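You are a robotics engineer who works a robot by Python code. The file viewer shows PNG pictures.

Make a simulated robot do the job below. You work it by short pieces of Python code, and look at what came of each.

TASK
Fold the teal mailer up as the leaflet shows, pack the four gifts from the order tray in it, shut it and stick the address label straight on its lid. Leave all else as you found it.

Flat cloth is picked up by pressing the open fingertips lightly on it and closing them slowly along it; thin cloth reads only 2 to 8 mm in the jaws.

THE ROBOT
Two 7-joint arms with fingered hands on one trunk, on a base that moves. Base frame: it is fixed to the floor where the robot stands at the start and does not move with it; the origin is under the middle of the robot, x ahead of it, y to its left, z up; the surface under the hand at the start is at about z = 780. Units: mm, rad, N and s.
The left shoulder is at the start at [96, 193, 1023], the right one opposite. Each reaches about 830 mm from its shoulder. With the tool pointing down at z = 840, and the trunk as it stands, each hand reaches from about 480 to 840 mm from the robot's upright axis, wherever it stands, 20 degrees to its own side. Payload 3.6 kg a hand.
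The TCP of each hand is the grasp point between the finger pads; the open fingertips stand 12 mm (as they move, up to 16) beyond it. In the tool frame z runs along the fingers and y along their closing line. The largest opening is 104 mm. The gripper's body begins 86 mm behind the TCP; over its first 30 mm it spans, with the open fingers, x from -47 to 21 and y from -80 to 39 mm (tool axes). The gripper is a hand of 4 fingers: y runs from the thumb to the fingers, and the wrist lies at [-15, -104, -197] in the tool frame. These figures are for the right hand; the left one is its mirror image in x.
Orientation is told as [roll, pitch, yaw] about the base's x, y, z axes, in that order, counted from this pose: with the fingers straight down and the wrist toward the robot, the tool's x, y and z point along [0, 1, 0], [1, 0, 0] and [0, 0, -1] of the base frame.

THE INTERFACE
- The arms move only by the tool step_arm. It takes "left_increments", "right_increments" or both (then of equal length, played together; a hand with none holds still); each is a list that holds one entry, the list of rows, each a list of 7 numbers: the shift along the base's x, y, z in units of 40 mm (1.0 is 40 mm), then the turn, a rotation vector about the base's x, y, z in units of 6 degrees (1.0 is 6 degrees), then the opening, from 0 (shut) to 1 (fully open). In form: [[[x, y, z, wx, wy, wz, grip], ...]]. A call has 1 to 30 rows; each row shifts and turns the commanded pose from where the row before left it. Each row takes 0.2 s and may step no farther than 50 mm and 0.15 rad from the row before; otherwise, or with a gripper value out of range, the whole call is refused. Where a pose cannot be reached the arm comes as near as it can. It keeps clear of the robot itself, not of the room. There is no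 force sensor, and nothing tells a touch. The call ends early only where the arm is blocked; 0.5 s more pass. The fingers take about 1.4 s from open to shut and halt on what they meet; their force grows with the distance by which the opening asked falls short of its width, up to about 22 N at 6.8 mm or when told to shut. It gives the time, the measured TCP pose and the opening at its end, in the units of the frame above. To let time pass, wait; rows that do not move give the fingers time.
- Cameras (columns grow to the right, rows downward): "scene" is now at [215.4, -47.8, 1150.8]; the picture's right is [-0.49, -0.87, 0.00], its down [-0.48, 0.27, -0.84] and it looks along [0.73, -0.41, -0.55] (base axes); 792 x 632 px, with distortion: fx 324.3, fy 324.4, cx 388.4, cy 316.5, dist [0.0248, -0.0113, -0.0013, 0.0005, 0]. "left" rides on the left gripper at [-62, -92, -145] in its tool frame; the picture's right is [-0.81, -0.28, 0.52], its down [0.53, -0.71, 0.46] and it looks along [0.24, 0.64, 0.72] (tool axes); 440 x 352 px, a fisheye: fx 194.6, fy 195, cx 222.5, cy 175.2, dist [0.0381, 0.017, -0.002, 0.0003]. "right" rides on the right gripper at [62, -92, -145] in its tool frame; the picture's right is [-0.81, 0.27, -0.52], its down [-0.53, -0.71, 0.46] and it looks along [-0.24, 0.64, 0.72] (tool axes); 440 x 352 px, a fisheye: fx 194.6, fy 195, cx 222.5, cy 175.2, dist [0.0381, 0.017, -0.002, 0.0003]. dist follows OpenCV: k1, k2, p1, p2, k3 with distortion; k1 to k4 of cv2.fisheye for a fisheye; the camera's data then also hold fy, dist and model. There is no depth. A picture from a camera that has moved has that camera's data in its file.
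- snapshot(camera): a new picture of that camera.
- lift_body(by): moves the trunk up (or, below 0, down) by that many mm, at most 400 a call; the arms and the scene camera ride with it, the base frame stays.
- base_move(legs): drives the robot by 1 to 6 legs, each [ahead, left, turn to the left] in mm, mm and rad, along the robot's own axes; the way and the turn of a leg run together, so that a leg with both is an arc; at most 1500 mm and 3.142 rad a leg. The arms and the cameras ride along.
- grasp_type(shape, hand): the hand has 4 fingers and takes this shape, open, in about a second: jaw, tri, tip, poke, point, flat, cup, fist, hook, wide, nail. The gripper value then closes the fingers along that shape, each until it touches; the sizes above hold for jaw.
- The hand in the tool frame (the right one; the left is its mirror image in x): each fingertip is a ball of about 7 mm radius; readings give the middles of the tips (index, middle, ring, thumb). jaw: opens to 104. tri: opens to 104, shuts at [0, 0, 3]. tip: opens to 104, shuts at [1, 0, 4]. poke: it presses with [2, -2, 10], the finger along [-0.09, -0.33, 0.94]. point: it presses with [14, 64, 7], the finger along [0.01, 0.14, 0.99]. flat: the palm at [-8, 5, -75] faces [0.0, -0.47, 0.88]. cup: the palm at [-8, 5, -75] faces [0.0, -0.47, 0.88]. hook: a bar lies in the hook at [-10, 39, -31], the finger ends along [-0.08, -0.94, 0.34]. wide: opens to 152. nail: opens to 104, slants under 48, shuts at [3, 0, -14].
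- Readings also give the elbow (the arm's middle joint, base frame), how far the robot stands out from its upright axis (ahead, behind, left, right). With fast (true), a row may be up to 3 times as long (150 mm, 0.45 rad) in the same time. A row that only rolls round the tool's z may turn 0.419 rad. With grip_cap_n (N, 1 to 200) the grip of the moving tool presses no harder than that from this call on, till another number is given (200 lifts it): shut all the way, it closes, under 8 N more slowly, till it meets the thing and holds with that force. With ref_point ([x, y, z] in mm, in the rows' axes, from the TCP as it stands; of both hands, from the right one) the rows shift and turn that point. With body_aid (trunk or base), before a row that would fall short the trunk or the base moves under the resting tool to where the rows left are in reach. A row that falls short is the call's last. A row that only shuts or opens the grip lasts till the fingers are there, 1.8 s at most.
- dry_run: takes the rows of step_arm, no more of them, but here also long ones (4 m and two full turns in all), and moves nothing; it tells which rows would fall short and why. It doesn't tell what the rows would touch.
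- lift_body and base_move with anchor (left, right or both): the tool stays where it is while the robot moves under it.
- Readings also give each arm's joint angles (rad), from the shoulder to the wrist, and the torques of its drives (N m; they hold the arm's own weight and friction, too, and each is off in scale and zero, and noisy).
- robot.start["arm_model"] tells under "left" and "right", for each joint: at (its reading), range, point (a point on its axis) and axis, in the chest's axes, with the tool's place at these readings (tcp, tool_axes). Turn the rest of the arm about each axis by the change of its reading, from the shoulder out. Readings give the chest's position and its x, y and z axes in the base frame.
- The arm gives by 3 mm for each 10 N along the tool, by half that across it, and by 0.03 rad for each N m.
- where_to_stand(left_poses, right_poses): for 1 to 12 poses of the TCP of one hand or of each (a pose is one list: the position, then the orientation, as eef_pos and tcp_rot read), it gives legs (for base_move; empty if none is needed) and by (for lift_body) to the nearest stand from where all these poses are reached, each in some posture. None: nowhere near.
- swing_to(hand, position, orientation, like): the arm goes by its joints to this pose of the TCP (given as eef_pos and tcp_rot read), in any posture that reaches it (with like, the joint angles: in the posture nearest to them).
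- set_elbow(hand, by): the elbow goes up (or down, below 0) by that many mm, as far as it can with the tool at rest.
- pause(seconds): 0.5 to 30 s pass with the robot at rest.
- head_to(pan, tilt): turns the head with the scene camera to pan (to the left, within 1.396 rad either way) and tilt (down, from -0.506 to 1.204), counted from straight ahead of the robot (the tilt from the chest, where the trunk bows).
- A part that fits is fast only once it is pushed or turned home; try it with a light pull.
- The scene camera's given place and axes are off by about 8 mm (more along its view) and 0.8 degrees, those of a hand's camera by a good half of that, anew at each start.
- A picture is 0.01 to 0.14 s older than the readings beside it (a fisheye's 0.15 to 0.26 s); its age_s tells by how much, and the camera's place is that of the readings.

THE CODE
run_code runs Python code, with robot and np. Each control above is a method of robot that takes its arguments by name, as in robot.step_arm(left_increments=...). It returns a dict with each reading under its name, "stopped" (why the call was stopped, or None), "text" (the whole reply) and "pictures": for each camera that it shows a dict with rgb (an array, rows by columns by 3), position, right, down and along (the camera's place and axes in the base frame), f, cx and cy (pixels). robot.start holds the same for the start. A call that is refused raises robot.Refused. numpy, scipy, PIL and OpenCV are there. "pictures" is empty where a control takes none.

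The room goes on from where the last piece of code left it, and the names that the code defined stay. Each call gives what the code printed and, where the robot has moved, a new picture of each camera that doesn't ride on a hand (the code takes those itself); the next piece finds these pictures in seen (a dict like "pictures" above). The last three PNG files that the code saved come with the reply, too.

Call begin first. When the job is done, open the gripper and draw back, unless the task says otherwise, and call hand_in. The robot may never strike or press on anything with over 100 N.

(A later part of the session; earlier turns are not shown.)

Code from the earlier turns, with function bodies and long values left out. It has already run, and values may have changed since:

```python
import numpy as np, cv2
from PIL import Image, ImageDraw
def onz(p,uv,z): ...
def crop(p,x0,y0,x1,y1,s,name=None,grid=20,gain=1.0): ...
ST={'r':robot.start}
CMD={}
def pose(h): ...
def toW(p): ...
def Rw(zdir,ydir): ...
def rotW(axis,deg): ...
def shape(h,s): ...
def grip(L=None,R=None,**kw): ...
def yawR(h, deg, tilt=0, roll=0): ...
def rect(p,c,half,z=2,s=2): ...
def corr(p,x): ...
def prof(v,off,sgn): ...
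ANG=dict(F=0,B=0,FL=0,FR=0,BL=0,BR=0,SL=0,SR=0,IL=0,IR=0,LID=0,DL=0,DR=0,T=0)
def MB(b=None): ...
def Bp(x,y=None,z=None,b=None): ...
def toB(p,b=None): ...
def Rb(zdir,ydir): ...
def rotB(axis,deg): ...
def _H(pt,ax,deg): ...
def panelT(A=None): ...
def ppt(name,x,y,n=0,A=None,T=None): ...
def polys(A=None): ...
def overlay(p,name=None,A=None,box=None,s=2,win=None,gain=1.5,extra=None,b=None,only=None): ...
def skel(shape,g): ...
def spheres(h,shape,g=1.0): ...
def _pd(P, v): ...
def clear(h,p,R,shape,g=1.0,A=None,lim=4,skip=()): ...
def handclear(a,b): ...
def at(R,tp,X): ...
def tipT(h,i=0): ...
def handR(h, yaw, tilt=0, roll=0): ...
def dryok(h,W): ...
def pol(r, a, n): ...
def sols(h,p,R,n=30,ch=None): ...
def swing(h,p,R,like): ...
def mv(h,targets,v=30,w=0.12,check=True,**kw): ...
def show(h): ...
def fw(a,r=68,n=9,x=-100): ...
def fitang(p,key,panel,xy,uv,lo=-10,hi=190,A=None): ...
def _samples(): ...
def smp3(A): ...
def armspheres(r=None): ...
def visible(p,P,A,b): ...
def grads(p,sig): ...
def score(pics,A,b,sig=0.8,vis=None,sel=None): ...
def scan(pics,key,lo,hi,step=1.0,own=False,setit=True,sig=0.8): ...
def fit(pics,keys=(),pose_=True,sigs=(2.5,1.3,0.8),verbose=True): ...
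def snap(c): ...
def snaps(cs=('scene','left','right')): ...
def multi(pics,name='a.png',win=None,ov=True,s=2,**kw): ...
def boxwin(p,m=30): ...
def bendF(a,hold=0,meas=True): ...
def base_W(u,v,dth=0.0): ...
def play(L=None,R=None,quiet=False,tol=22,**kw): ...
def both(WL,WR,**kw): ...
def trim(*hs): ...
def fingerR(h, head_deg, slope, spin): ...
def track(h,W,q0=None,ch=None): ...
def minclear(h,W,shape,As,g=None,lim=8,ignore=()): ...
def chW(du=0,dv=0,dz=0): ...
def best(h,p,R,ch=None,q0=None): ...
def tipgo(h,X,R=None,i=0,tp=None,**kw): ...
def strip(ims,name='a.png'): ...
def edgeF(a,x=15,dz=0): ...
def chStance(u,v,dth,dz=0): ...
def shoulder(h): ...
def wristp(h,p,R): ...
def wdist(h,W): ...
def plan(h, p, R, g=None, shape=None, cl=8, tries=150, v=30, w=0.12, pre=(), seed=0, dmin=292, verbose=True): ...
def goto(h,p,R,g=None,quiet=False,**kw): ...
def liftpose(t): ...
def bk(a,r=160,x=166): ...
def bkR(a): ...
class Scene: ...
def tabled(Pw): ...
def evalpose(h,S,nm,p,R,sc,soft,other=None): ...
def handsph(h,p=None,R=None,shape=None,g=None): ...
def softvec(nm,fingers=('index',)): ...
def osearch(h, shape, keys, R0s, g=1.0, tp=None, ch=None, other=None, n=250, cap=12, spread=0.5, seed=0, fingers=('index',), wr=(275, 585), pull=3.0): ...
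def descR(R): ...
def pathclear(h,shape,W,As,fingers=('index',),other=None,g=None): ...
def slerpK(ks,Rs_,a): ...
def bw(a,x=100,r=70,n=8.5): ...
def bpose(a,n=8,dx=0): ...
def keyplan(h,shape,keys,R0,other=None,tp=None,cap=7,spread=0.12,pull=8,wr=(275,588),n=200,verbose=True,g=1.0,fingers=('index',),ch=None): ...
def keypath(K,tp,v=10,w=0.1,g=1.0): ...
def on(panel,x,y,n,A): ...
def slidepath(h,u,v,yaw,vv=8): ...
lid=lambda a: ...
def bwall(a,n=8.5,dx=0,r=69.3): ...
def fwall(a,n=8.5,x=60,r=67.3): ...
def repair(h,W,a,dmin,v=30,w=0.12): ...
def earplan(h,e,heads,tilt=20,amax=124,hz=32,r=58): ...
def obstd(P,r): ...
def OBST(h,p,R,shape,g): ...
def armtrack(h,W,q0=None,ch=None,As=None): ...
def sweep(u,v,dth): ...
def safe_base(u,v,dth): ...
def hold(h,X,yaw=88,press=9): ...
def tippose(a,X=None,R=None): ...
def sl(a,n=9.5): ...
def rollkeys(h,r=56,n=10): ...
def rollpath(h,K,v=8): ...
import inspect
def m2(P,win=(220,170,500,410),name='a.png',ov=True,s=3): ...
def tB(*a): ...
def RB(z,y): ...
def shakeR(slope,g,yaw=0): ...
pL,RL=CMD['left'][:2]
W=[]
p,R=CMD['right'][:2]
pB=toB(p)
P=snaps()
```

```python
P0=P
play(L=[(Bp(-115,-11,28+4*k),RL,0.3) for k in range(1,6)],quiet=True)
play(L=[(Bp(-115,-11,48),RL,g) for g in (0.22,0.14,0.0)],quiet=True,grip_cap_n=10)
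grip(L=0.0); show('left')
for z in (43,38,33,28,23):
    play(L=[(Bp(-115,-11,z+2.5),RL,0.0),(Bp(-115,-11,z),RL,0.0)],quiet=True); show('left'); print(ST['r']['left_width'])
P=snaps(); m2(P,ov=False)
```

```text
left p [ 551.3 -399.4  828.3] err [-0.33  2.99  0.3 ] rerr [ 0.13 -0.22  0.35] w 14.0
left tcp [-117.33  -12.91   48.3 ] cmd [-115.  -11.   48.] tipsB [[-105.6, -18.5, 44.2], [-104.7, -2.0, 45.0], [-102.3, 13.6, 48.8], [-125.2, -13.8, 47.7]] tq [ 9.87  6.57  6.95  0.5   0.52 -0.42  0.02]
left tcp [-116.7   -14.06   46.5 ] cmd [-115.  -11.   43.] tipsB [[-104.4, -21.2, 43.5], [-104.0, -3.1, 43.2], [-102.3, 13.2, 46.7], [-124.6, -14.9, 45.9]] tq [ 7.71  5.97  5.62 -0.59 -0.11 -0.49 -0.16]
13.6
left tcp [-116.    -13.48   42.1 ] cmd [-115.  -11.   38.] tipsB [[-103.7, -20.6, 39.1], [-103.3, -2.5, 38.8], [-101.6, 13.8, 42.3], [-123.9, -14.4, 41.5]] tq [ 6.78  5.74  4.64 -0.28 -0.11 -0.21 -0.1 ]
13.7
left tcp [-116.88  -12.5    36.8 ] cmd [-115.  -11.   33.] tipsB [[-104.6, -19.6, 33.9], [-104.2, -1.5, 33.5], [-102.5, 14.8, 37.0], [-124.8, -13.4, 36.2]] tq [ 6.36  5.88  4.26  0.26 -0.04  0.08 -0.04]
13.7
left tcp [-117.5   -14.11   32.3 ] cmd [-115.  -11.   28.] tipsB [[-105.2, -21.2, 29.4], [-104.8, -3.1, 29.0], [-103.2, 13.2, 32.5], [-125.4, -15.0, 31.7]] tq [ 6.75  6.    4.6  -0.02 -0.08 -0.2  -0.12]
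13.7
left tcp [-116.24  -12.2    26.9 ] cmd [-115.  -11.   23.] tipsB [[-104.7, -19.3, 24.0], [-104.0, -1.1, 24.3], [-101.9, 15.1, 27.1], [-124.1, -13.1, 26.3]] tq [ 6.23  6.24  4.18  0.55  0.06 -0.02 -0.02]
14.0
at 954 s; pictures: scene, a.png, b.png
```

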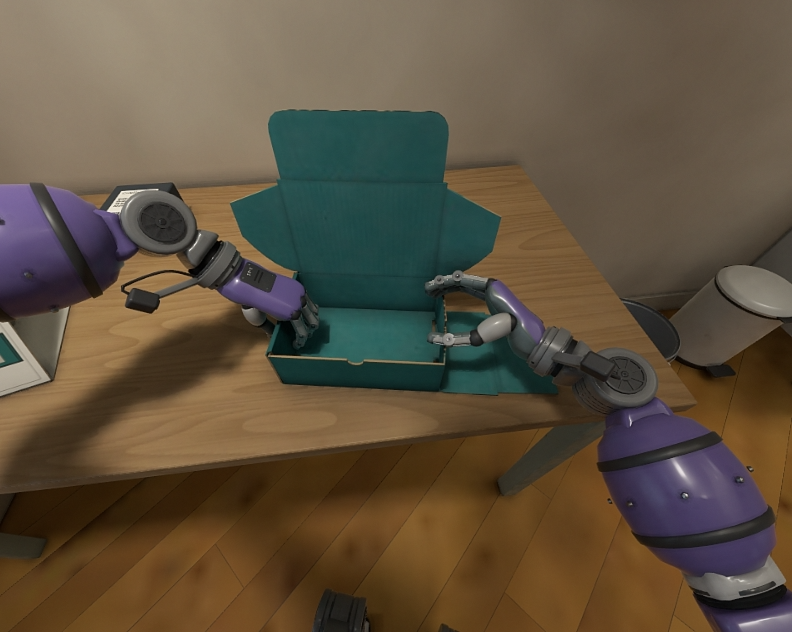

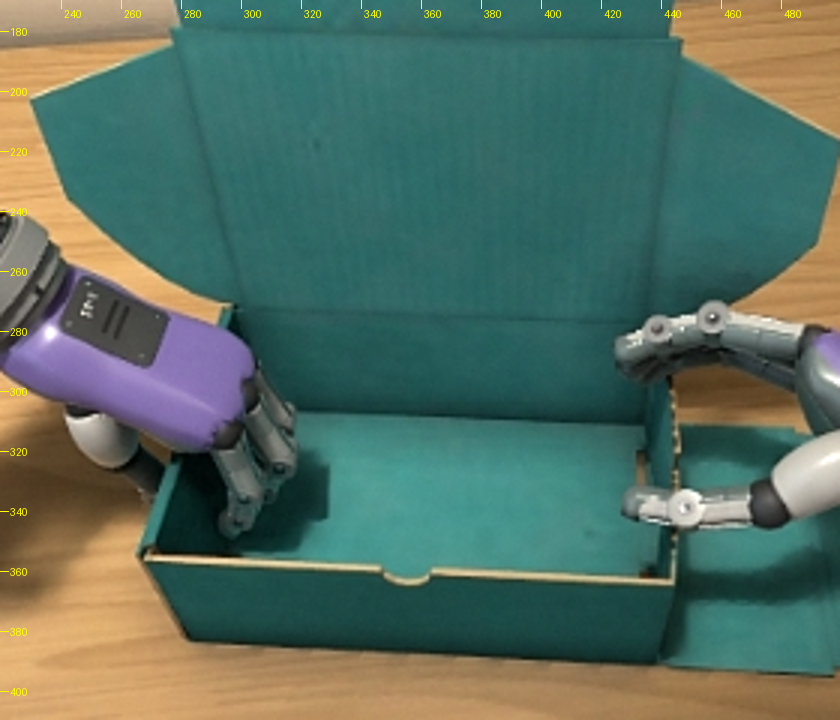

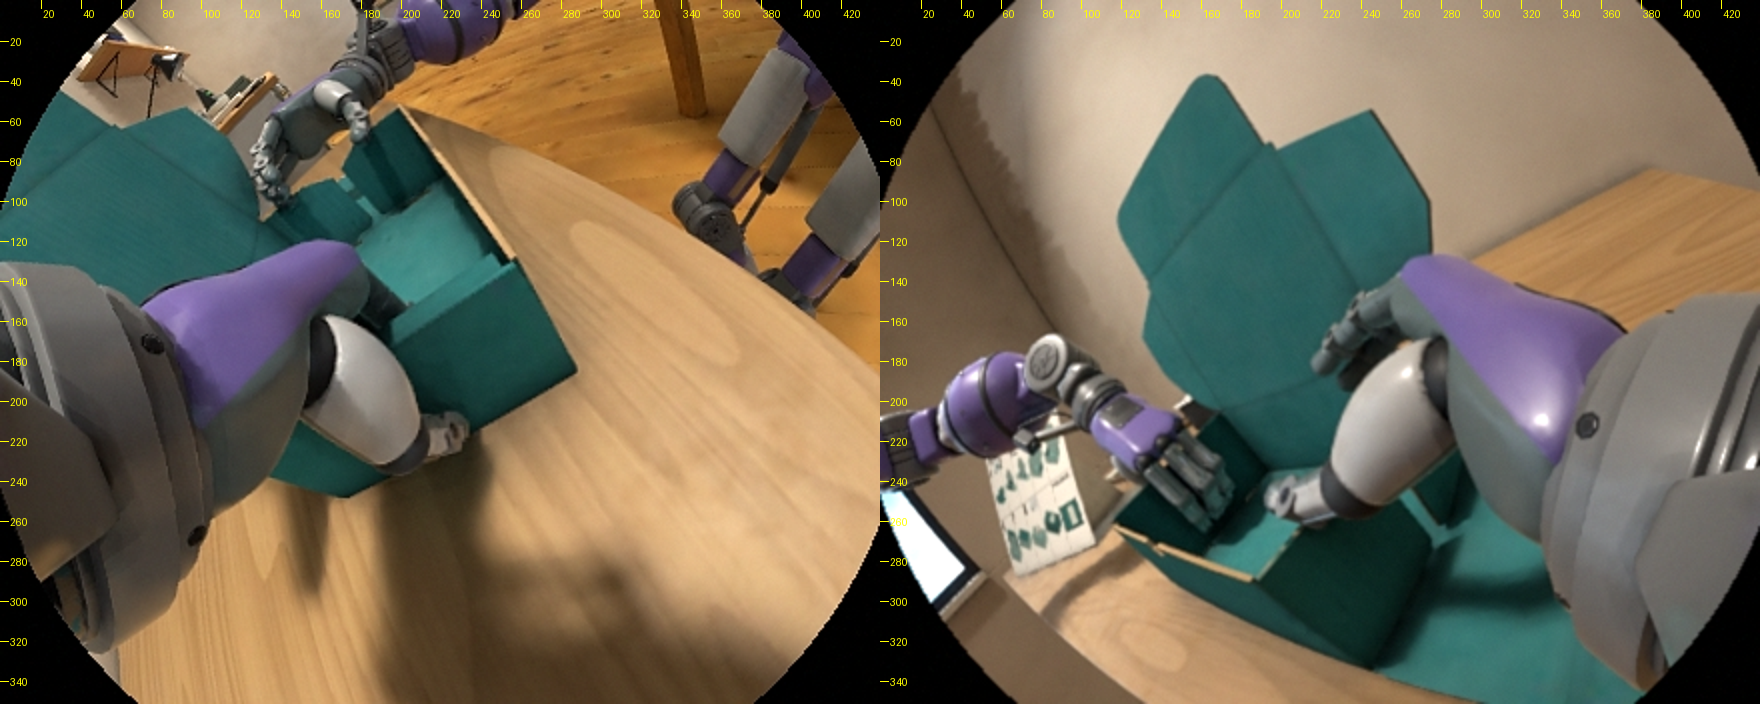

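```python
grip(L=0.0,grip_cap_n=200); show('left')
for z in (20,16,12):
    play(L=[(Bp(-116,-11,z+2),RL,0.0),(Bp(-116,-11,z),RL,0.0)],quiet=True); show('left'); print(ST['r']['left_width'])
Pa=snaps()
zz=toB(pose('left')[0])[2]
play(L=[(Bp(-116,-11,zz-2),RL,0.0)],quiet=True)
play(L=[(Bp(-116,-11,zz-2),RL,g) for g in (0.08,0.14,0.2,0.28,0.36,0.36,0.36)],quiet=True)
show('left')
P=snaps()
def cmp(Ps,i,win,s,name,gain=2.0):
    ims=[crop(Q[i],*win,s,None,gain=gain) for Q in Ps]
    im=Image.new('RGB',(sum(k.width for k in ims),ims[0].height)); x=0
    for k in ims: im.paste(k,(x,0)); x+=k.width
    im.save(name)
cmp([Pa,P],0,(250,255,350,390),6,'a.png'); cmp([Pa,P],2,(105,190,225,300),6,'b.png'); cmp([Pa,P],1,(180,100,300,220),6,'c.png')
```

```text
left p [ 551.4 -400.6  806.5] err [-0.23  1.79  3.5 ] rerr [-0.15 -0.24  0.46] w 11.6
left tcp [-116.38  -12.17   26.5 ] cmd [-115.  -11.   23.] tipsB [[-104.9, -19.3, 23.6], [-103.4, -1.6, 23.2], [-103.3, 14.7, 27.2], [-123.1, -13.3, 25.8]] tq [ 6.66  5.82  4.49  0.42  0.23  0.08 -0.04]
left tcp [-117.59  -11.05   26.9 ] cmd [-116.  -11.   20.] tipsB [[-106.1, -18.2, 24.0], [-105.7, 0.3, 23.7], [-104.5, 15.8, 27.7], [-124.3, -12.1, 26.2]] tq [ 4.39  6.02  2.78 -0.37 -0.36  0.28 -0.11]
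10.8
left tcp [-117.5  -11.    26.4] cmd [-116.  -11.   16.] tipsB [[-106.0, -18.2, 23.5], [-105.6, 0.3, 23.2], [-104.4, 15.8, 27.3], [-124.2, -12.1, 25.7]] tq [ 2.14  5.23  0.96 -1.22 -0.94  0.26 -0.21]
10.9
left tcp [-117.62  -11.19   23.9 ] cmd [-116.  -11.   12.] tipsB [[-106.1, -18.3, 21.0], [-105.4, 0.2, 22.3], [-105.8, 15.7, 26.1], [-124.3, -12.3, 23.1]] tq [ 0.95  4.98 -0.52 -1.51 -1.3   0.27 -0.23]
10.9
left tcp [-118.24  -12.8    23.2 ] cmd [-116.   -11.    21.9] tipsB [[-92.3, -18.3, 19.4], [-93.0, -1.9, 18.8], [-92.2, 15.5, 22.9], [-144.2, -13.4, 21.2]] tq [ 9.69  7.15  6.69  0.71  0.39 -0.21  0.  ]
at 960 s; pictures: scene, a.png, b.png, c.png
```

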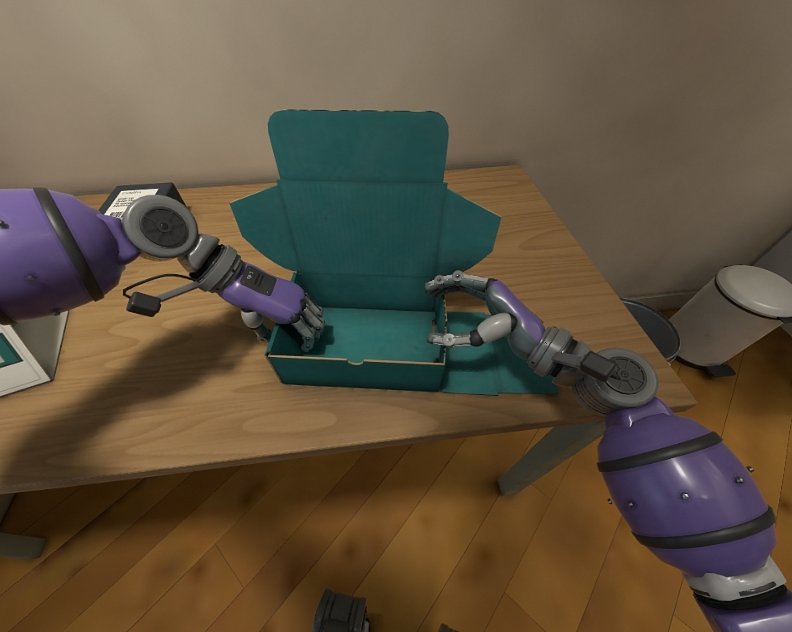

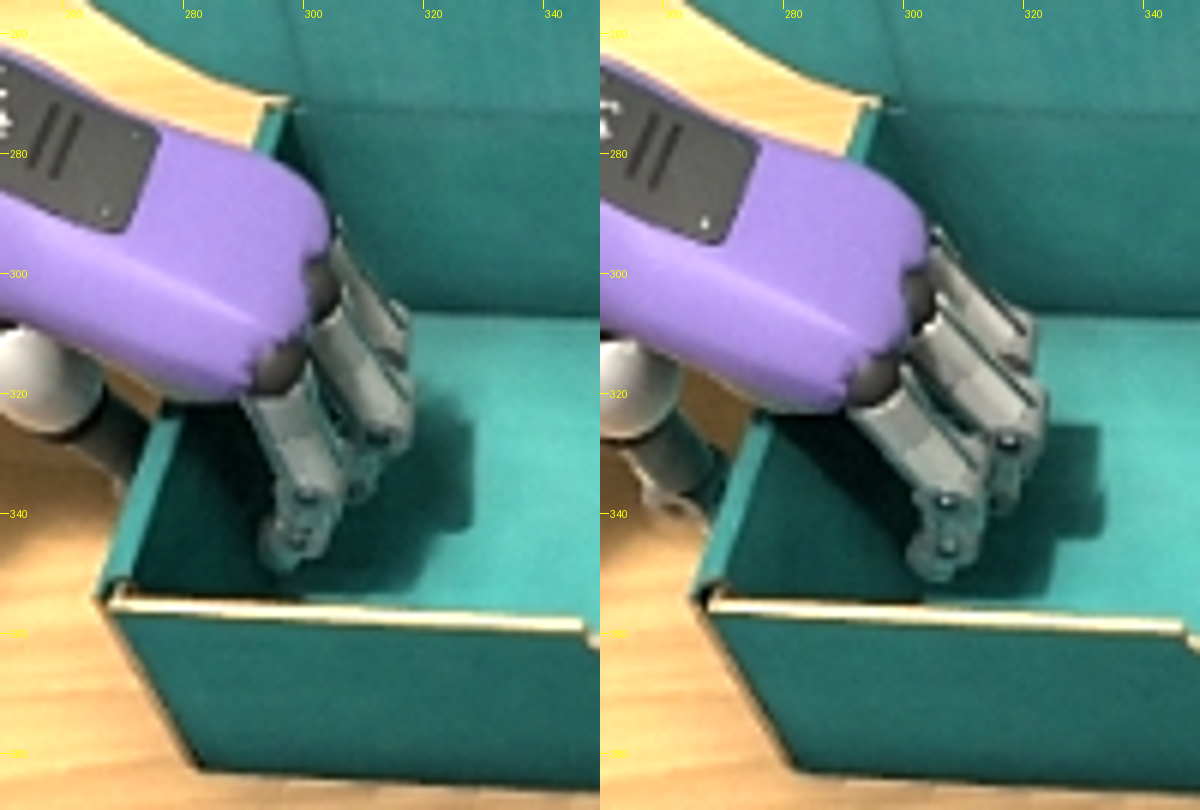

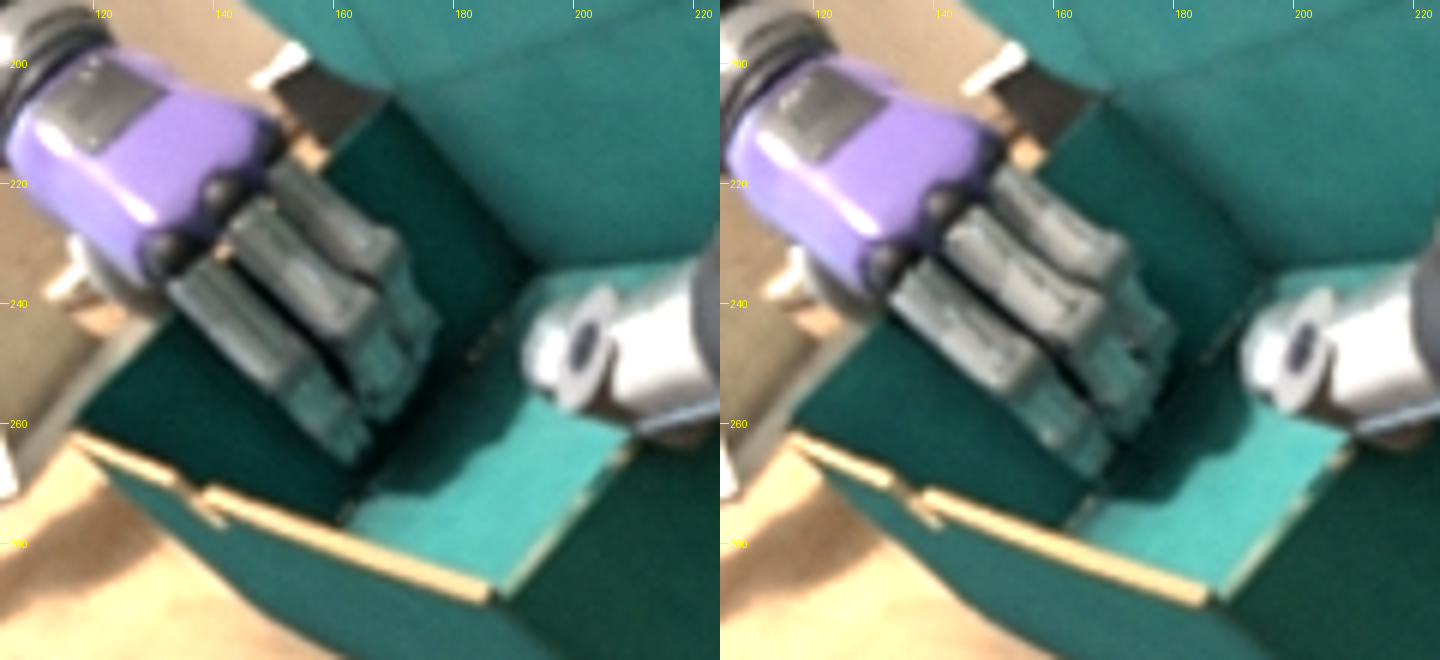

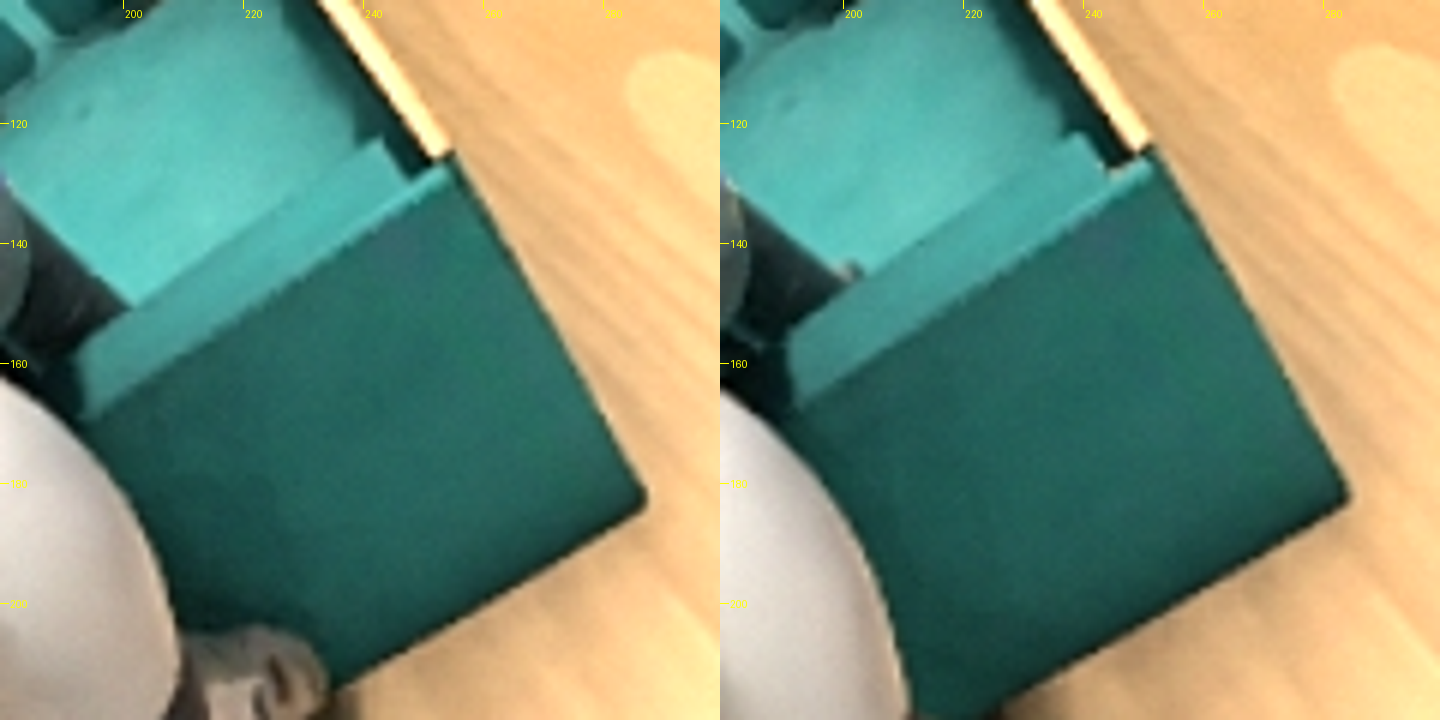

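```python
play(L=[(Bp(-115,-11,22),RL,g) for g in (0.25,0.15,0.0)],quiet=True); grip(L=0.0)
p,R=CMD['right'][:2]; pB=toB(p)
play(R=[(Bp(pB+np.array([0,0,5])),R,0.62),(Bp(pB+np.array([0,0,12])),R,0.62),(Bp(pB+np.array([0,0,30])),R,0.62)],quiet=True)
mv('right',[(Bp(pB+np.array([30,-30,60])),R,0.62)],quiet=True)
show('left')
P=snaps()
ANG.update(F=88,B=88,IL=180,SL=90)
fit(P,keys=('F','B','LID','FR','BR'))
show('left')
m2(P)
crop(P[0],410,290,580,410,7,'c.png',gain=1.8)
```

```text
left p [ 550.1 -399.8  802.6] err [-1.53  2.59  0.6 ] rerr [ 0.08 -0.19  0.29] w 13.6
left tcp [-116.03  -13.62   22.5 ] cmd [-115.  -11.   22.] tipsB [[-103.1, -18.9, 19.3], [-103.2, -3.3, 19.1], [-101.2, 14.1, 23.7], [-122.1, -15.0, 22.3]] tq [ 9.56  6.92  6.21  0.75  0.25 -0.34  0.03]
BOX {'u': 72.7, 'v': 506.1, 'yaw': -20.7} {'F': 89.2, 'B': 88.0, 'LID': -2.2, 'FR': 87.0, 'BR': 87.9} score 578
left tcp [-118.25  -13.31   22.5 ] cmd [-117.21  -10.69   22.  ] tipsB [[-105.3, -18.7, 19.3], [-105.4, -3.1, 19.1], [-103.3, 14.3, 23.7], [-124.3, -14.6, 22.3]] tq [ 9.56  6.92  6.21  0.75  0.25 -0.34  0.03]
at 964 s; pictures: scene, a.png, b.png, c.png
```

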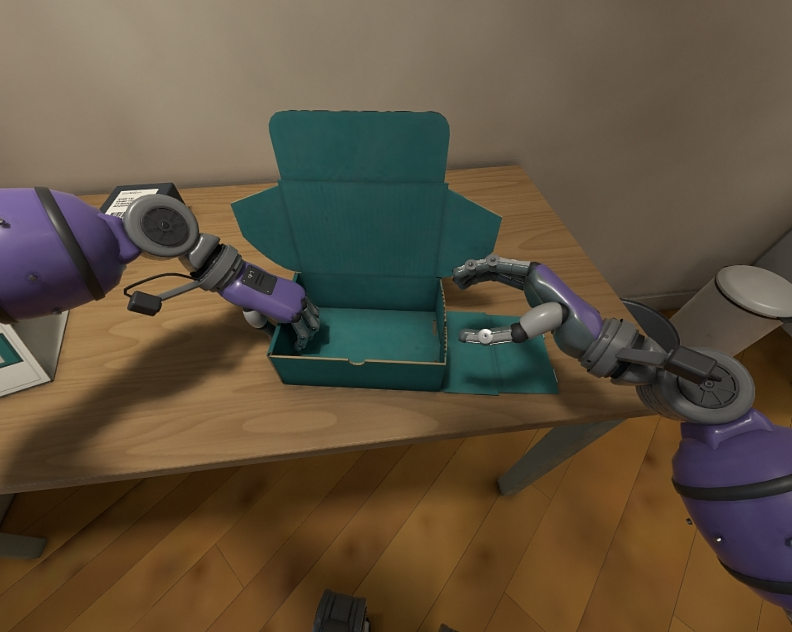

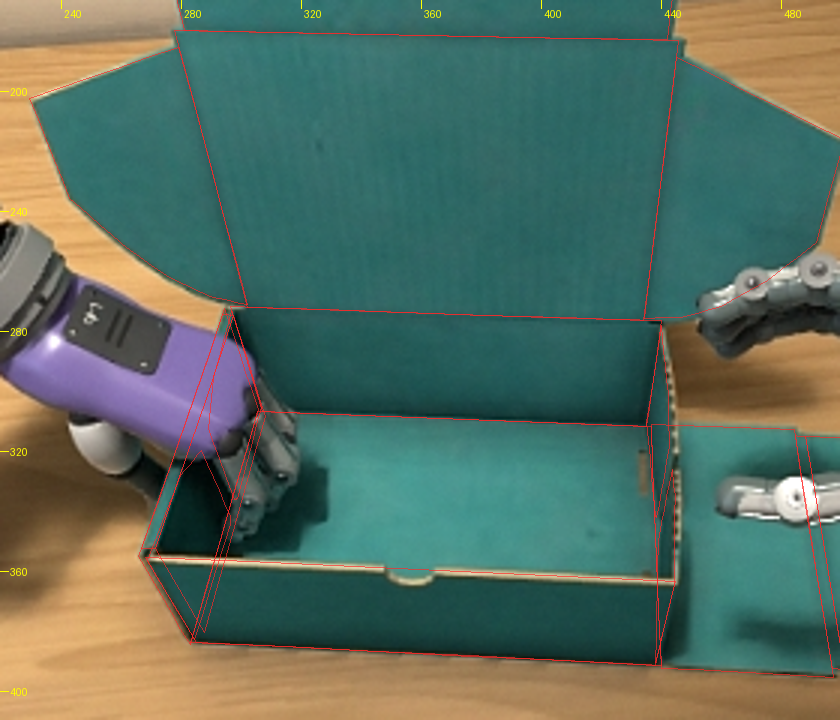

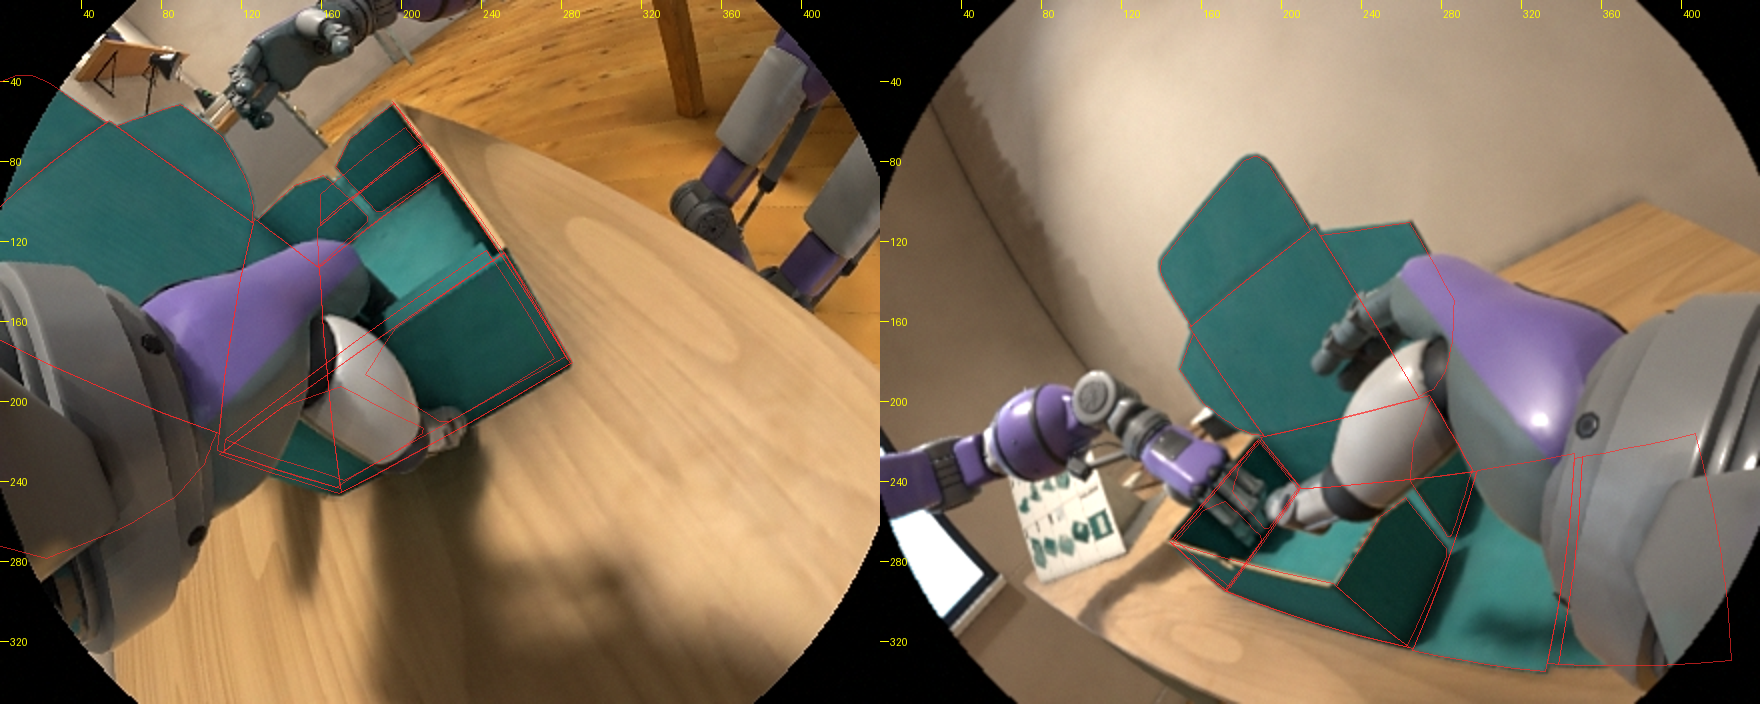

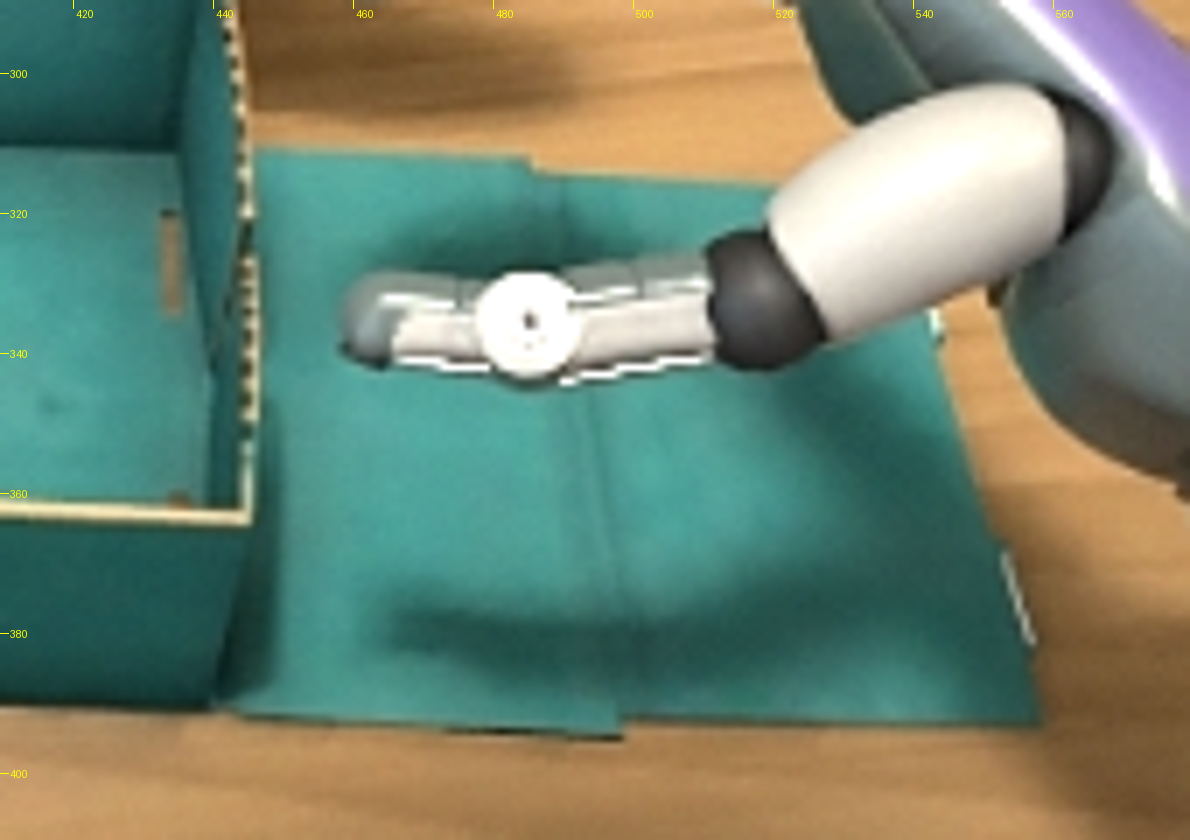

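```python
print([np.round(toB(onz(P[0],uv,780+1.5)),1) for uv in [(432.4,319.5),(435,319.5),(433,335),(436,335),(553,368.5),(555,368.5),(557.5,381.5),(552,368.5)]])
SL_=handsph('left')
for yaw in (0,20,45,70):
    for tilt in (0,15):
        R=handR('right',yaw,tilt)
        p=at(R,[14,63,0],Bp(-115,-56,93))
        print(yaw,tilt,round(handclear(SL_,handsph('right',p,R,'point',0)),1),clear('right',p,R,'point',0,lim=10),best('right',p,R))
```

```text
[array([[110.4,  58.1,   1.5]]), array([[114.9,  58.3,   1.5]]), array([[110.7,  25. ,   1.5]]), array([[115.7,  25.3,   1.5]]), array([[292.8, -28.8,   1.5]]), array([[295.8, -28.6,   1.5]]), array([[293.8, -50.8,   1.5]]), array([[291.2, -28.9,   1.5]])]
Traceback (most recent call last):
  File "code136", line 7, in <module>
    print(yaw,tilt,round(handclear(SL_,handsph('right',p,R,'point',0)),1),clear('right',p,R,'point',0,lim=10),best('right',p,R))
                         ~~~~~~~~~^^^^^^^^^^^^^^^^^^^^^^^^^^^^^^^^^^^^
ValueError: The truth value of an array with more than one element is ambiguous. Use a.any() or a.all()
at 964 s; pictures: none, as the robot has not moved
```

```python
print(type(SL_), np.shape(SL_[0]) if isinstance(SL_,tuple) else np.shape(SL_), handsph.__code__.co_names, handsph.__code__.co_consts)
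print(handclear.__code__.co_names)
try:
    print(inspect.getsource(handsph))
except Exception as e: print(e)
R=handR('right',45,0); p=at(R,[14,63,0],Bp(-115,-56,93))
b=handsph('right',p,R,'point',0.0); print(type(b),np.shape(b))
```

```text
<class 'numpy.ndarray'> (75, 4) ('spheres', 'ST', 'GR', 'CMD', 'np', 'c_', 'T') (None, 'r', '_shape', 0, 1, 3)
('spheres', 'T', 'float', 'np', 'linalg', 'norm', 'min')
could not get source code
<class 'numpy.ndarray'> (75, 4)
at 964 s; pictures: none, as the robot has not moved
```

```python
def hc(a,b): return float((np.linalg.norm(a[:,None,:3]-b[None,:,:3],axis=2)-a[:,None,3]-b[None,:,3]).min())
for yaw in (0,20,45,70):
    for tilt in (0,15):
        R=handR('right',yaw,tilt)
        p=at(R,[14,63,0],Bp(-115,-56,93))
        print(yaw,tilt,round(hc(SL_,handsph('right',p,R,'point',0.0)),1),clear('right',p,R,'point',0.0,lim=10),best('right',p,R))
```

```text
0 0 15.1 {'FL': ('index_tip', 4.1), 'SL': ('index_tip', 1.2), 'PL': ('index_tip', 0.6), 'IL': ('index_tip', 1.0)} ((np.float64(0.0), array([ 1.76, -0.28, -1.61,  1.84,  0.63, -1.89,  1.76]), array([199.08, 295.27, 258.07])), 0.12)
0 15 18.7 {'FL': ('index_tip', 4.3), 'SL': ('index_tip', 1.5), 'PL': ('index_tip', 0.9), 'IL': ('index_tip', 1.3)} ((np.float64(0.0), array([ 0.77, -0.33, -1.32,  1.89, -0.68, -1.78,  0.86]), array([ 84.16, 132.43,  80.46])), 0.07)
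20 0 15.0 {'FL': ('index_tip', 4.1), 'SL': ('index_tip', 1.1), 'PL': ('index_tip', 0.6), 'IL': ('index_tip', 1.1)} ((np.float64(0.0), array([ 1.76, -0.09, -1.57,  1.98,  0.62, -1.67,  1.43]), array([255.14, 278.61, 252.13])), 0.31)
20 15 18.6 {'FL': ('index_tip', 4.3), 'SL': ('index_tip', 1.3), 'PL': ('index_tip', 0.9), 'IL': ('index_tip', 1.4)} ((np.float64(0.0), array([ 0.99, -0.09, -1.3 ,  2.09, -0.24, -1.66,  0.78]), array([178.19, 152.65,  83.37])), 0.31)
45 0 14.9 {'FL': ('index_tip', 4.1), 'SL': ('index_tip', 1.0), 'PL': ('index_tip', 0.6), 'IL': ('index_tip', 1.3)} ((np.float64(0.0), array([ 1.73,  0.1 , -1.49,  1.99,  0.76, -1.34,  0.89]), array([307.56, 250.7 , 246.39])), 0.5)
45 15 18.0 {'FL': ('index_tip', 4.4), 'SL': ('index_tip', 1.2), 'PL': ('index_tip', 0.9), 'IL': ('index_tip', 1.5)} ((np.float64(0.0), array([ 1.44,  0.21, -1.43,  2.12,  0.35, -1.22,  0.82]), array([314.08, 194.5 , 169.68])), 0.39)
70 0 14.9 {'FL': ('index_tip', 4.1), 'SL': ('index_tip', 0.9), 'PL': ('index_tip', 0.6), 'IL': ('index_tip', 1.3)} ((np.float64(0.0), array([ 1.75,  0.16, -1.42,  1.82,  1.12, -1.1 ,  0.21]), array([325.33, 241.35, 252.12])), 0.57)
70 15 16.7 {'FL': ('index_tip', 4.4), 'SL': ('index_tip', 1.2), 'PL': ('index_tip', 0.9), 'IL': ('index_tip', 1.6)} ((np.float64(0.0), array([ 1.55,  0.3 , -1.37,  1.91,  0.97, -0.85,  0.14]), array([345.74, 193.74, 201.56])), 0.6)
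at 964 s; pictures: none, as the robot has not moved
```

```python
shape('right','point')
Rp=handR('right',60,15)
goto('right',at(Rp,[14,63,0],Bp(-115,-56,112)),Rp,0.0)
show('right'); tp=tipT('right'); print(tp)
P=snaps(); m2(P)
crop(P[2],100,100,280,260,6,'c.png',gain=2.2)
```

```text
right p [ 463.7 -419.   874.8] err [-0.89  0.79 -0.89] rerr [-0.45  0.4  -0.09] w 0.0
right tcp [-55.48 -75.48  94.8 ] cmd [-55.48 -75.48  94.8 ] tipsB [[-115.0, -57.6, 110.7], [-33.3, -77.7, 147.6], [-21.1, -66.6, 151.9], [-83.1, -79.0, 128.2]] tq [ 8.62 -4.27  7.29  3.64 -0.01  0.66 -0.04]
[14.3 62.5 -0.4]
at 968 s; pictures: scene, a.png, b.png, c.png
```

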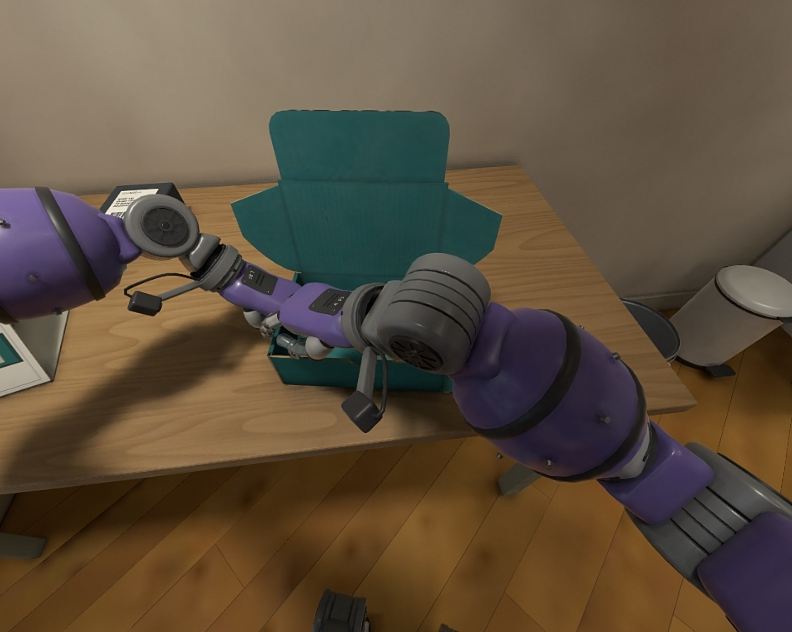

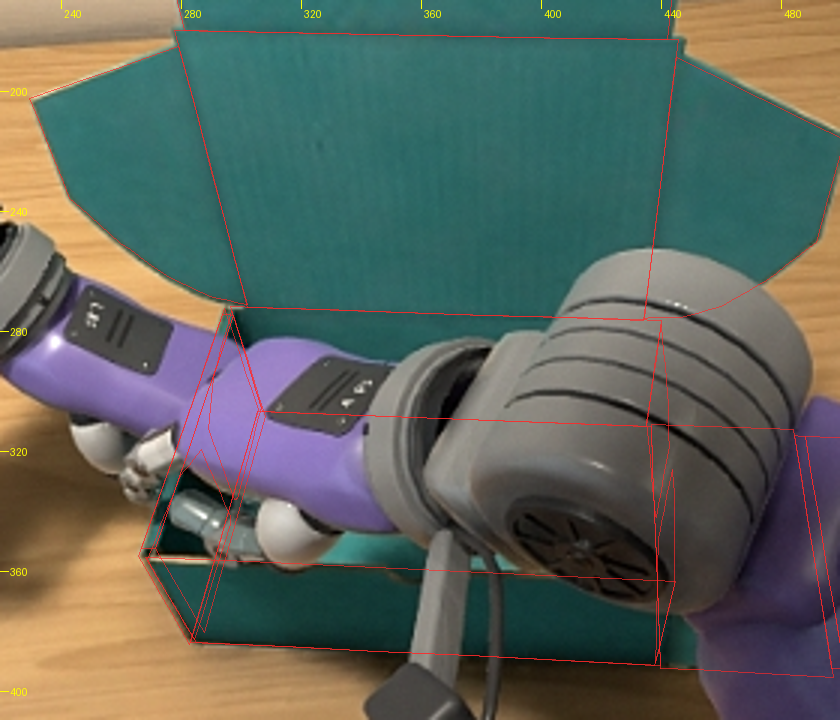

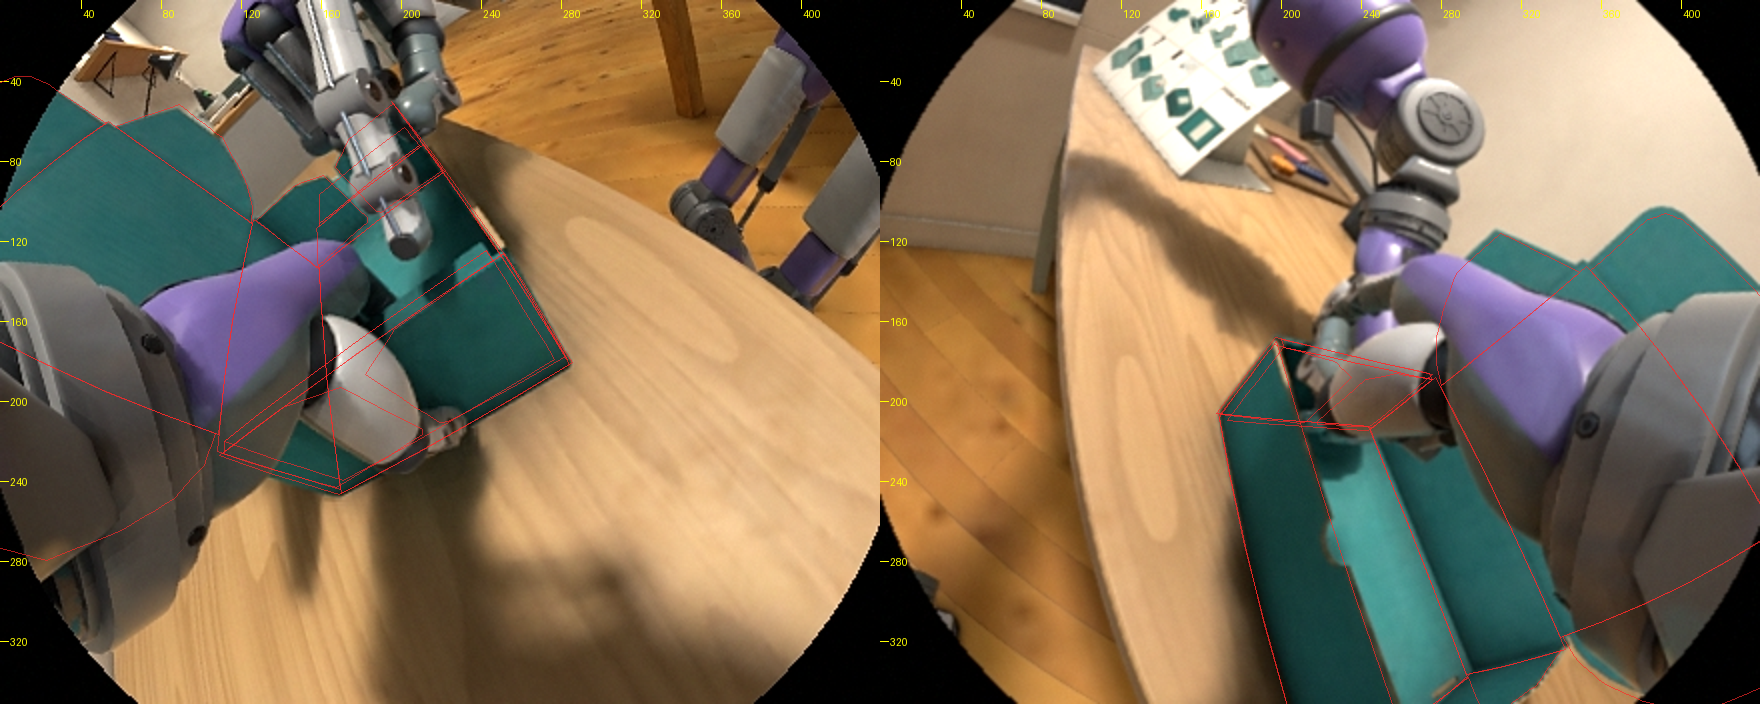

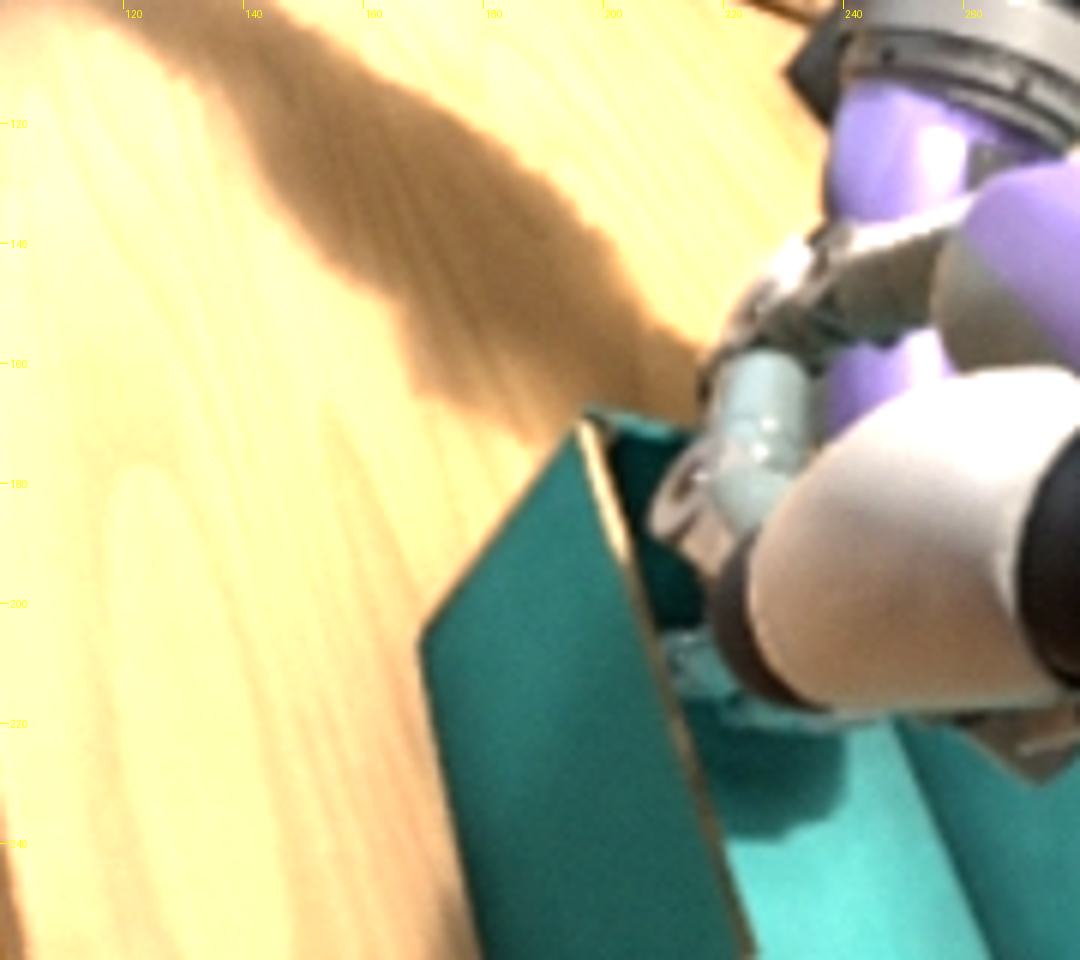

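```python
Rp=CMD['right'][1]
Ps=[[None,snap('left')]]
for z in (100,96,93,90,87,84,81):
    mv('right',[(at(Rp,tp,Bp(-114,-56,z)),Rp,0.0)],v=4,quiet=True); show('right')
    if z in(93,87,81): Ps.append([None,snap('left')])
show('left')
cmp(Ps,1,(200,100,270,170),6,'a.png')
```

```text
right tcp [-53.12 -73.24  83.3 ] cmd [-54.52 -73.87  84.08] tipsB [[-112.5, -55.3, 99.6], [-30.6, -75.5, 136.0], [-18.4, -64.4, 140.2], [-80.6, -76.7, 116.9]] tq [ 8.89 -5.28  6.9   3.78 -0.06  0.62 -0.09]
right tcp [-54.84 -72.8   79.1 ] cmd [-54.52 -73.87  80.08] tipsB [[-114.2, -54.9, 95.5], [-32.2, -75.0, 131.8], [-19.9, -63.9, 135.9], [-82.2, -76.3, 112.8]] tq [ 8.76 -3.9   6.77  3.9  -0.08  0.57 -0.09]
right tcp [-55.58 -72.56  76.6 ] cmd [-54.52 -73.87  77.08] tipsB [[-115.8, -53.6, 93.9], [-32.9, -74.8, 129.2], [-20.6, -63.6, 133.4], [-82.9, -76.2, 110.3]] tq [ 8.47 -3.3   5.95  3.12 -0.15  0.38 -0.09]
right tcp [-53.76 -73.53  76.  ] cmd [-54.52 -73.87  74.08] tipsB [[-114.4, -54.5, 93.8], [-31.0, -75.9, 128.6], [-18.8, -64.7, 132.8], [-81.1, -77.2, 109.7]] tq [ 7.89 -2.21  5.43  2.53 -0.18  0.04 -0.14]
right tcp [-55.42 -72.82  73.9 ] cmd [-54.52 -73.87  71.08] tipsB [[-116.7, -53.2, 92.7], [-32.3, -75.3, 126.3], [-20.0, -64.1, 130.4], [-82.5, -76.6, 107.8]] tq [ 7.25 -1.5   4.99  2.41 -0.11 -0.21 -0.14]
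right tcp [-56.51 -73.52  73.3 ] cmd [-54.52 -73.87  68.08] tipsB [[-117.7, -54.4, 92.3], [-33.0, -76.1, 125.5], [-20.7, -64.9, 129.6], [-83.3, -77.5, 107.4]] tq [ 6.43  0.26  3.64  0.99 -0.2  -0.92 -0.23]
right tcp [-55.55 -72.43  72.  ] cmd [-54.52 -73.87  65.08] tipsB [[-116.5, -53.3, 91.6], [-31.6, -75.3, 124.0], [-19.3, -64.1, 128.0], [-82.1, -76.6, 106.3]] tq [ 5.66  2.35  2.34  0.09 -0.21 -1.46 -0.25]
left tcp [-117.87  -12.23   23.8 ] cmd [-117.21  -10.69   22.  ] tipsB [[-105.7, -17.3, 20.8], [-105.0, -1.7, 21.2], [-104.8, 15.5, 23.1], [-124.0, -13.6, 23.6]] tq [8.73 7.34 5.81 0.75 0.34 0.15 0.11]
at 973 s; pictures: scene, a.png
```

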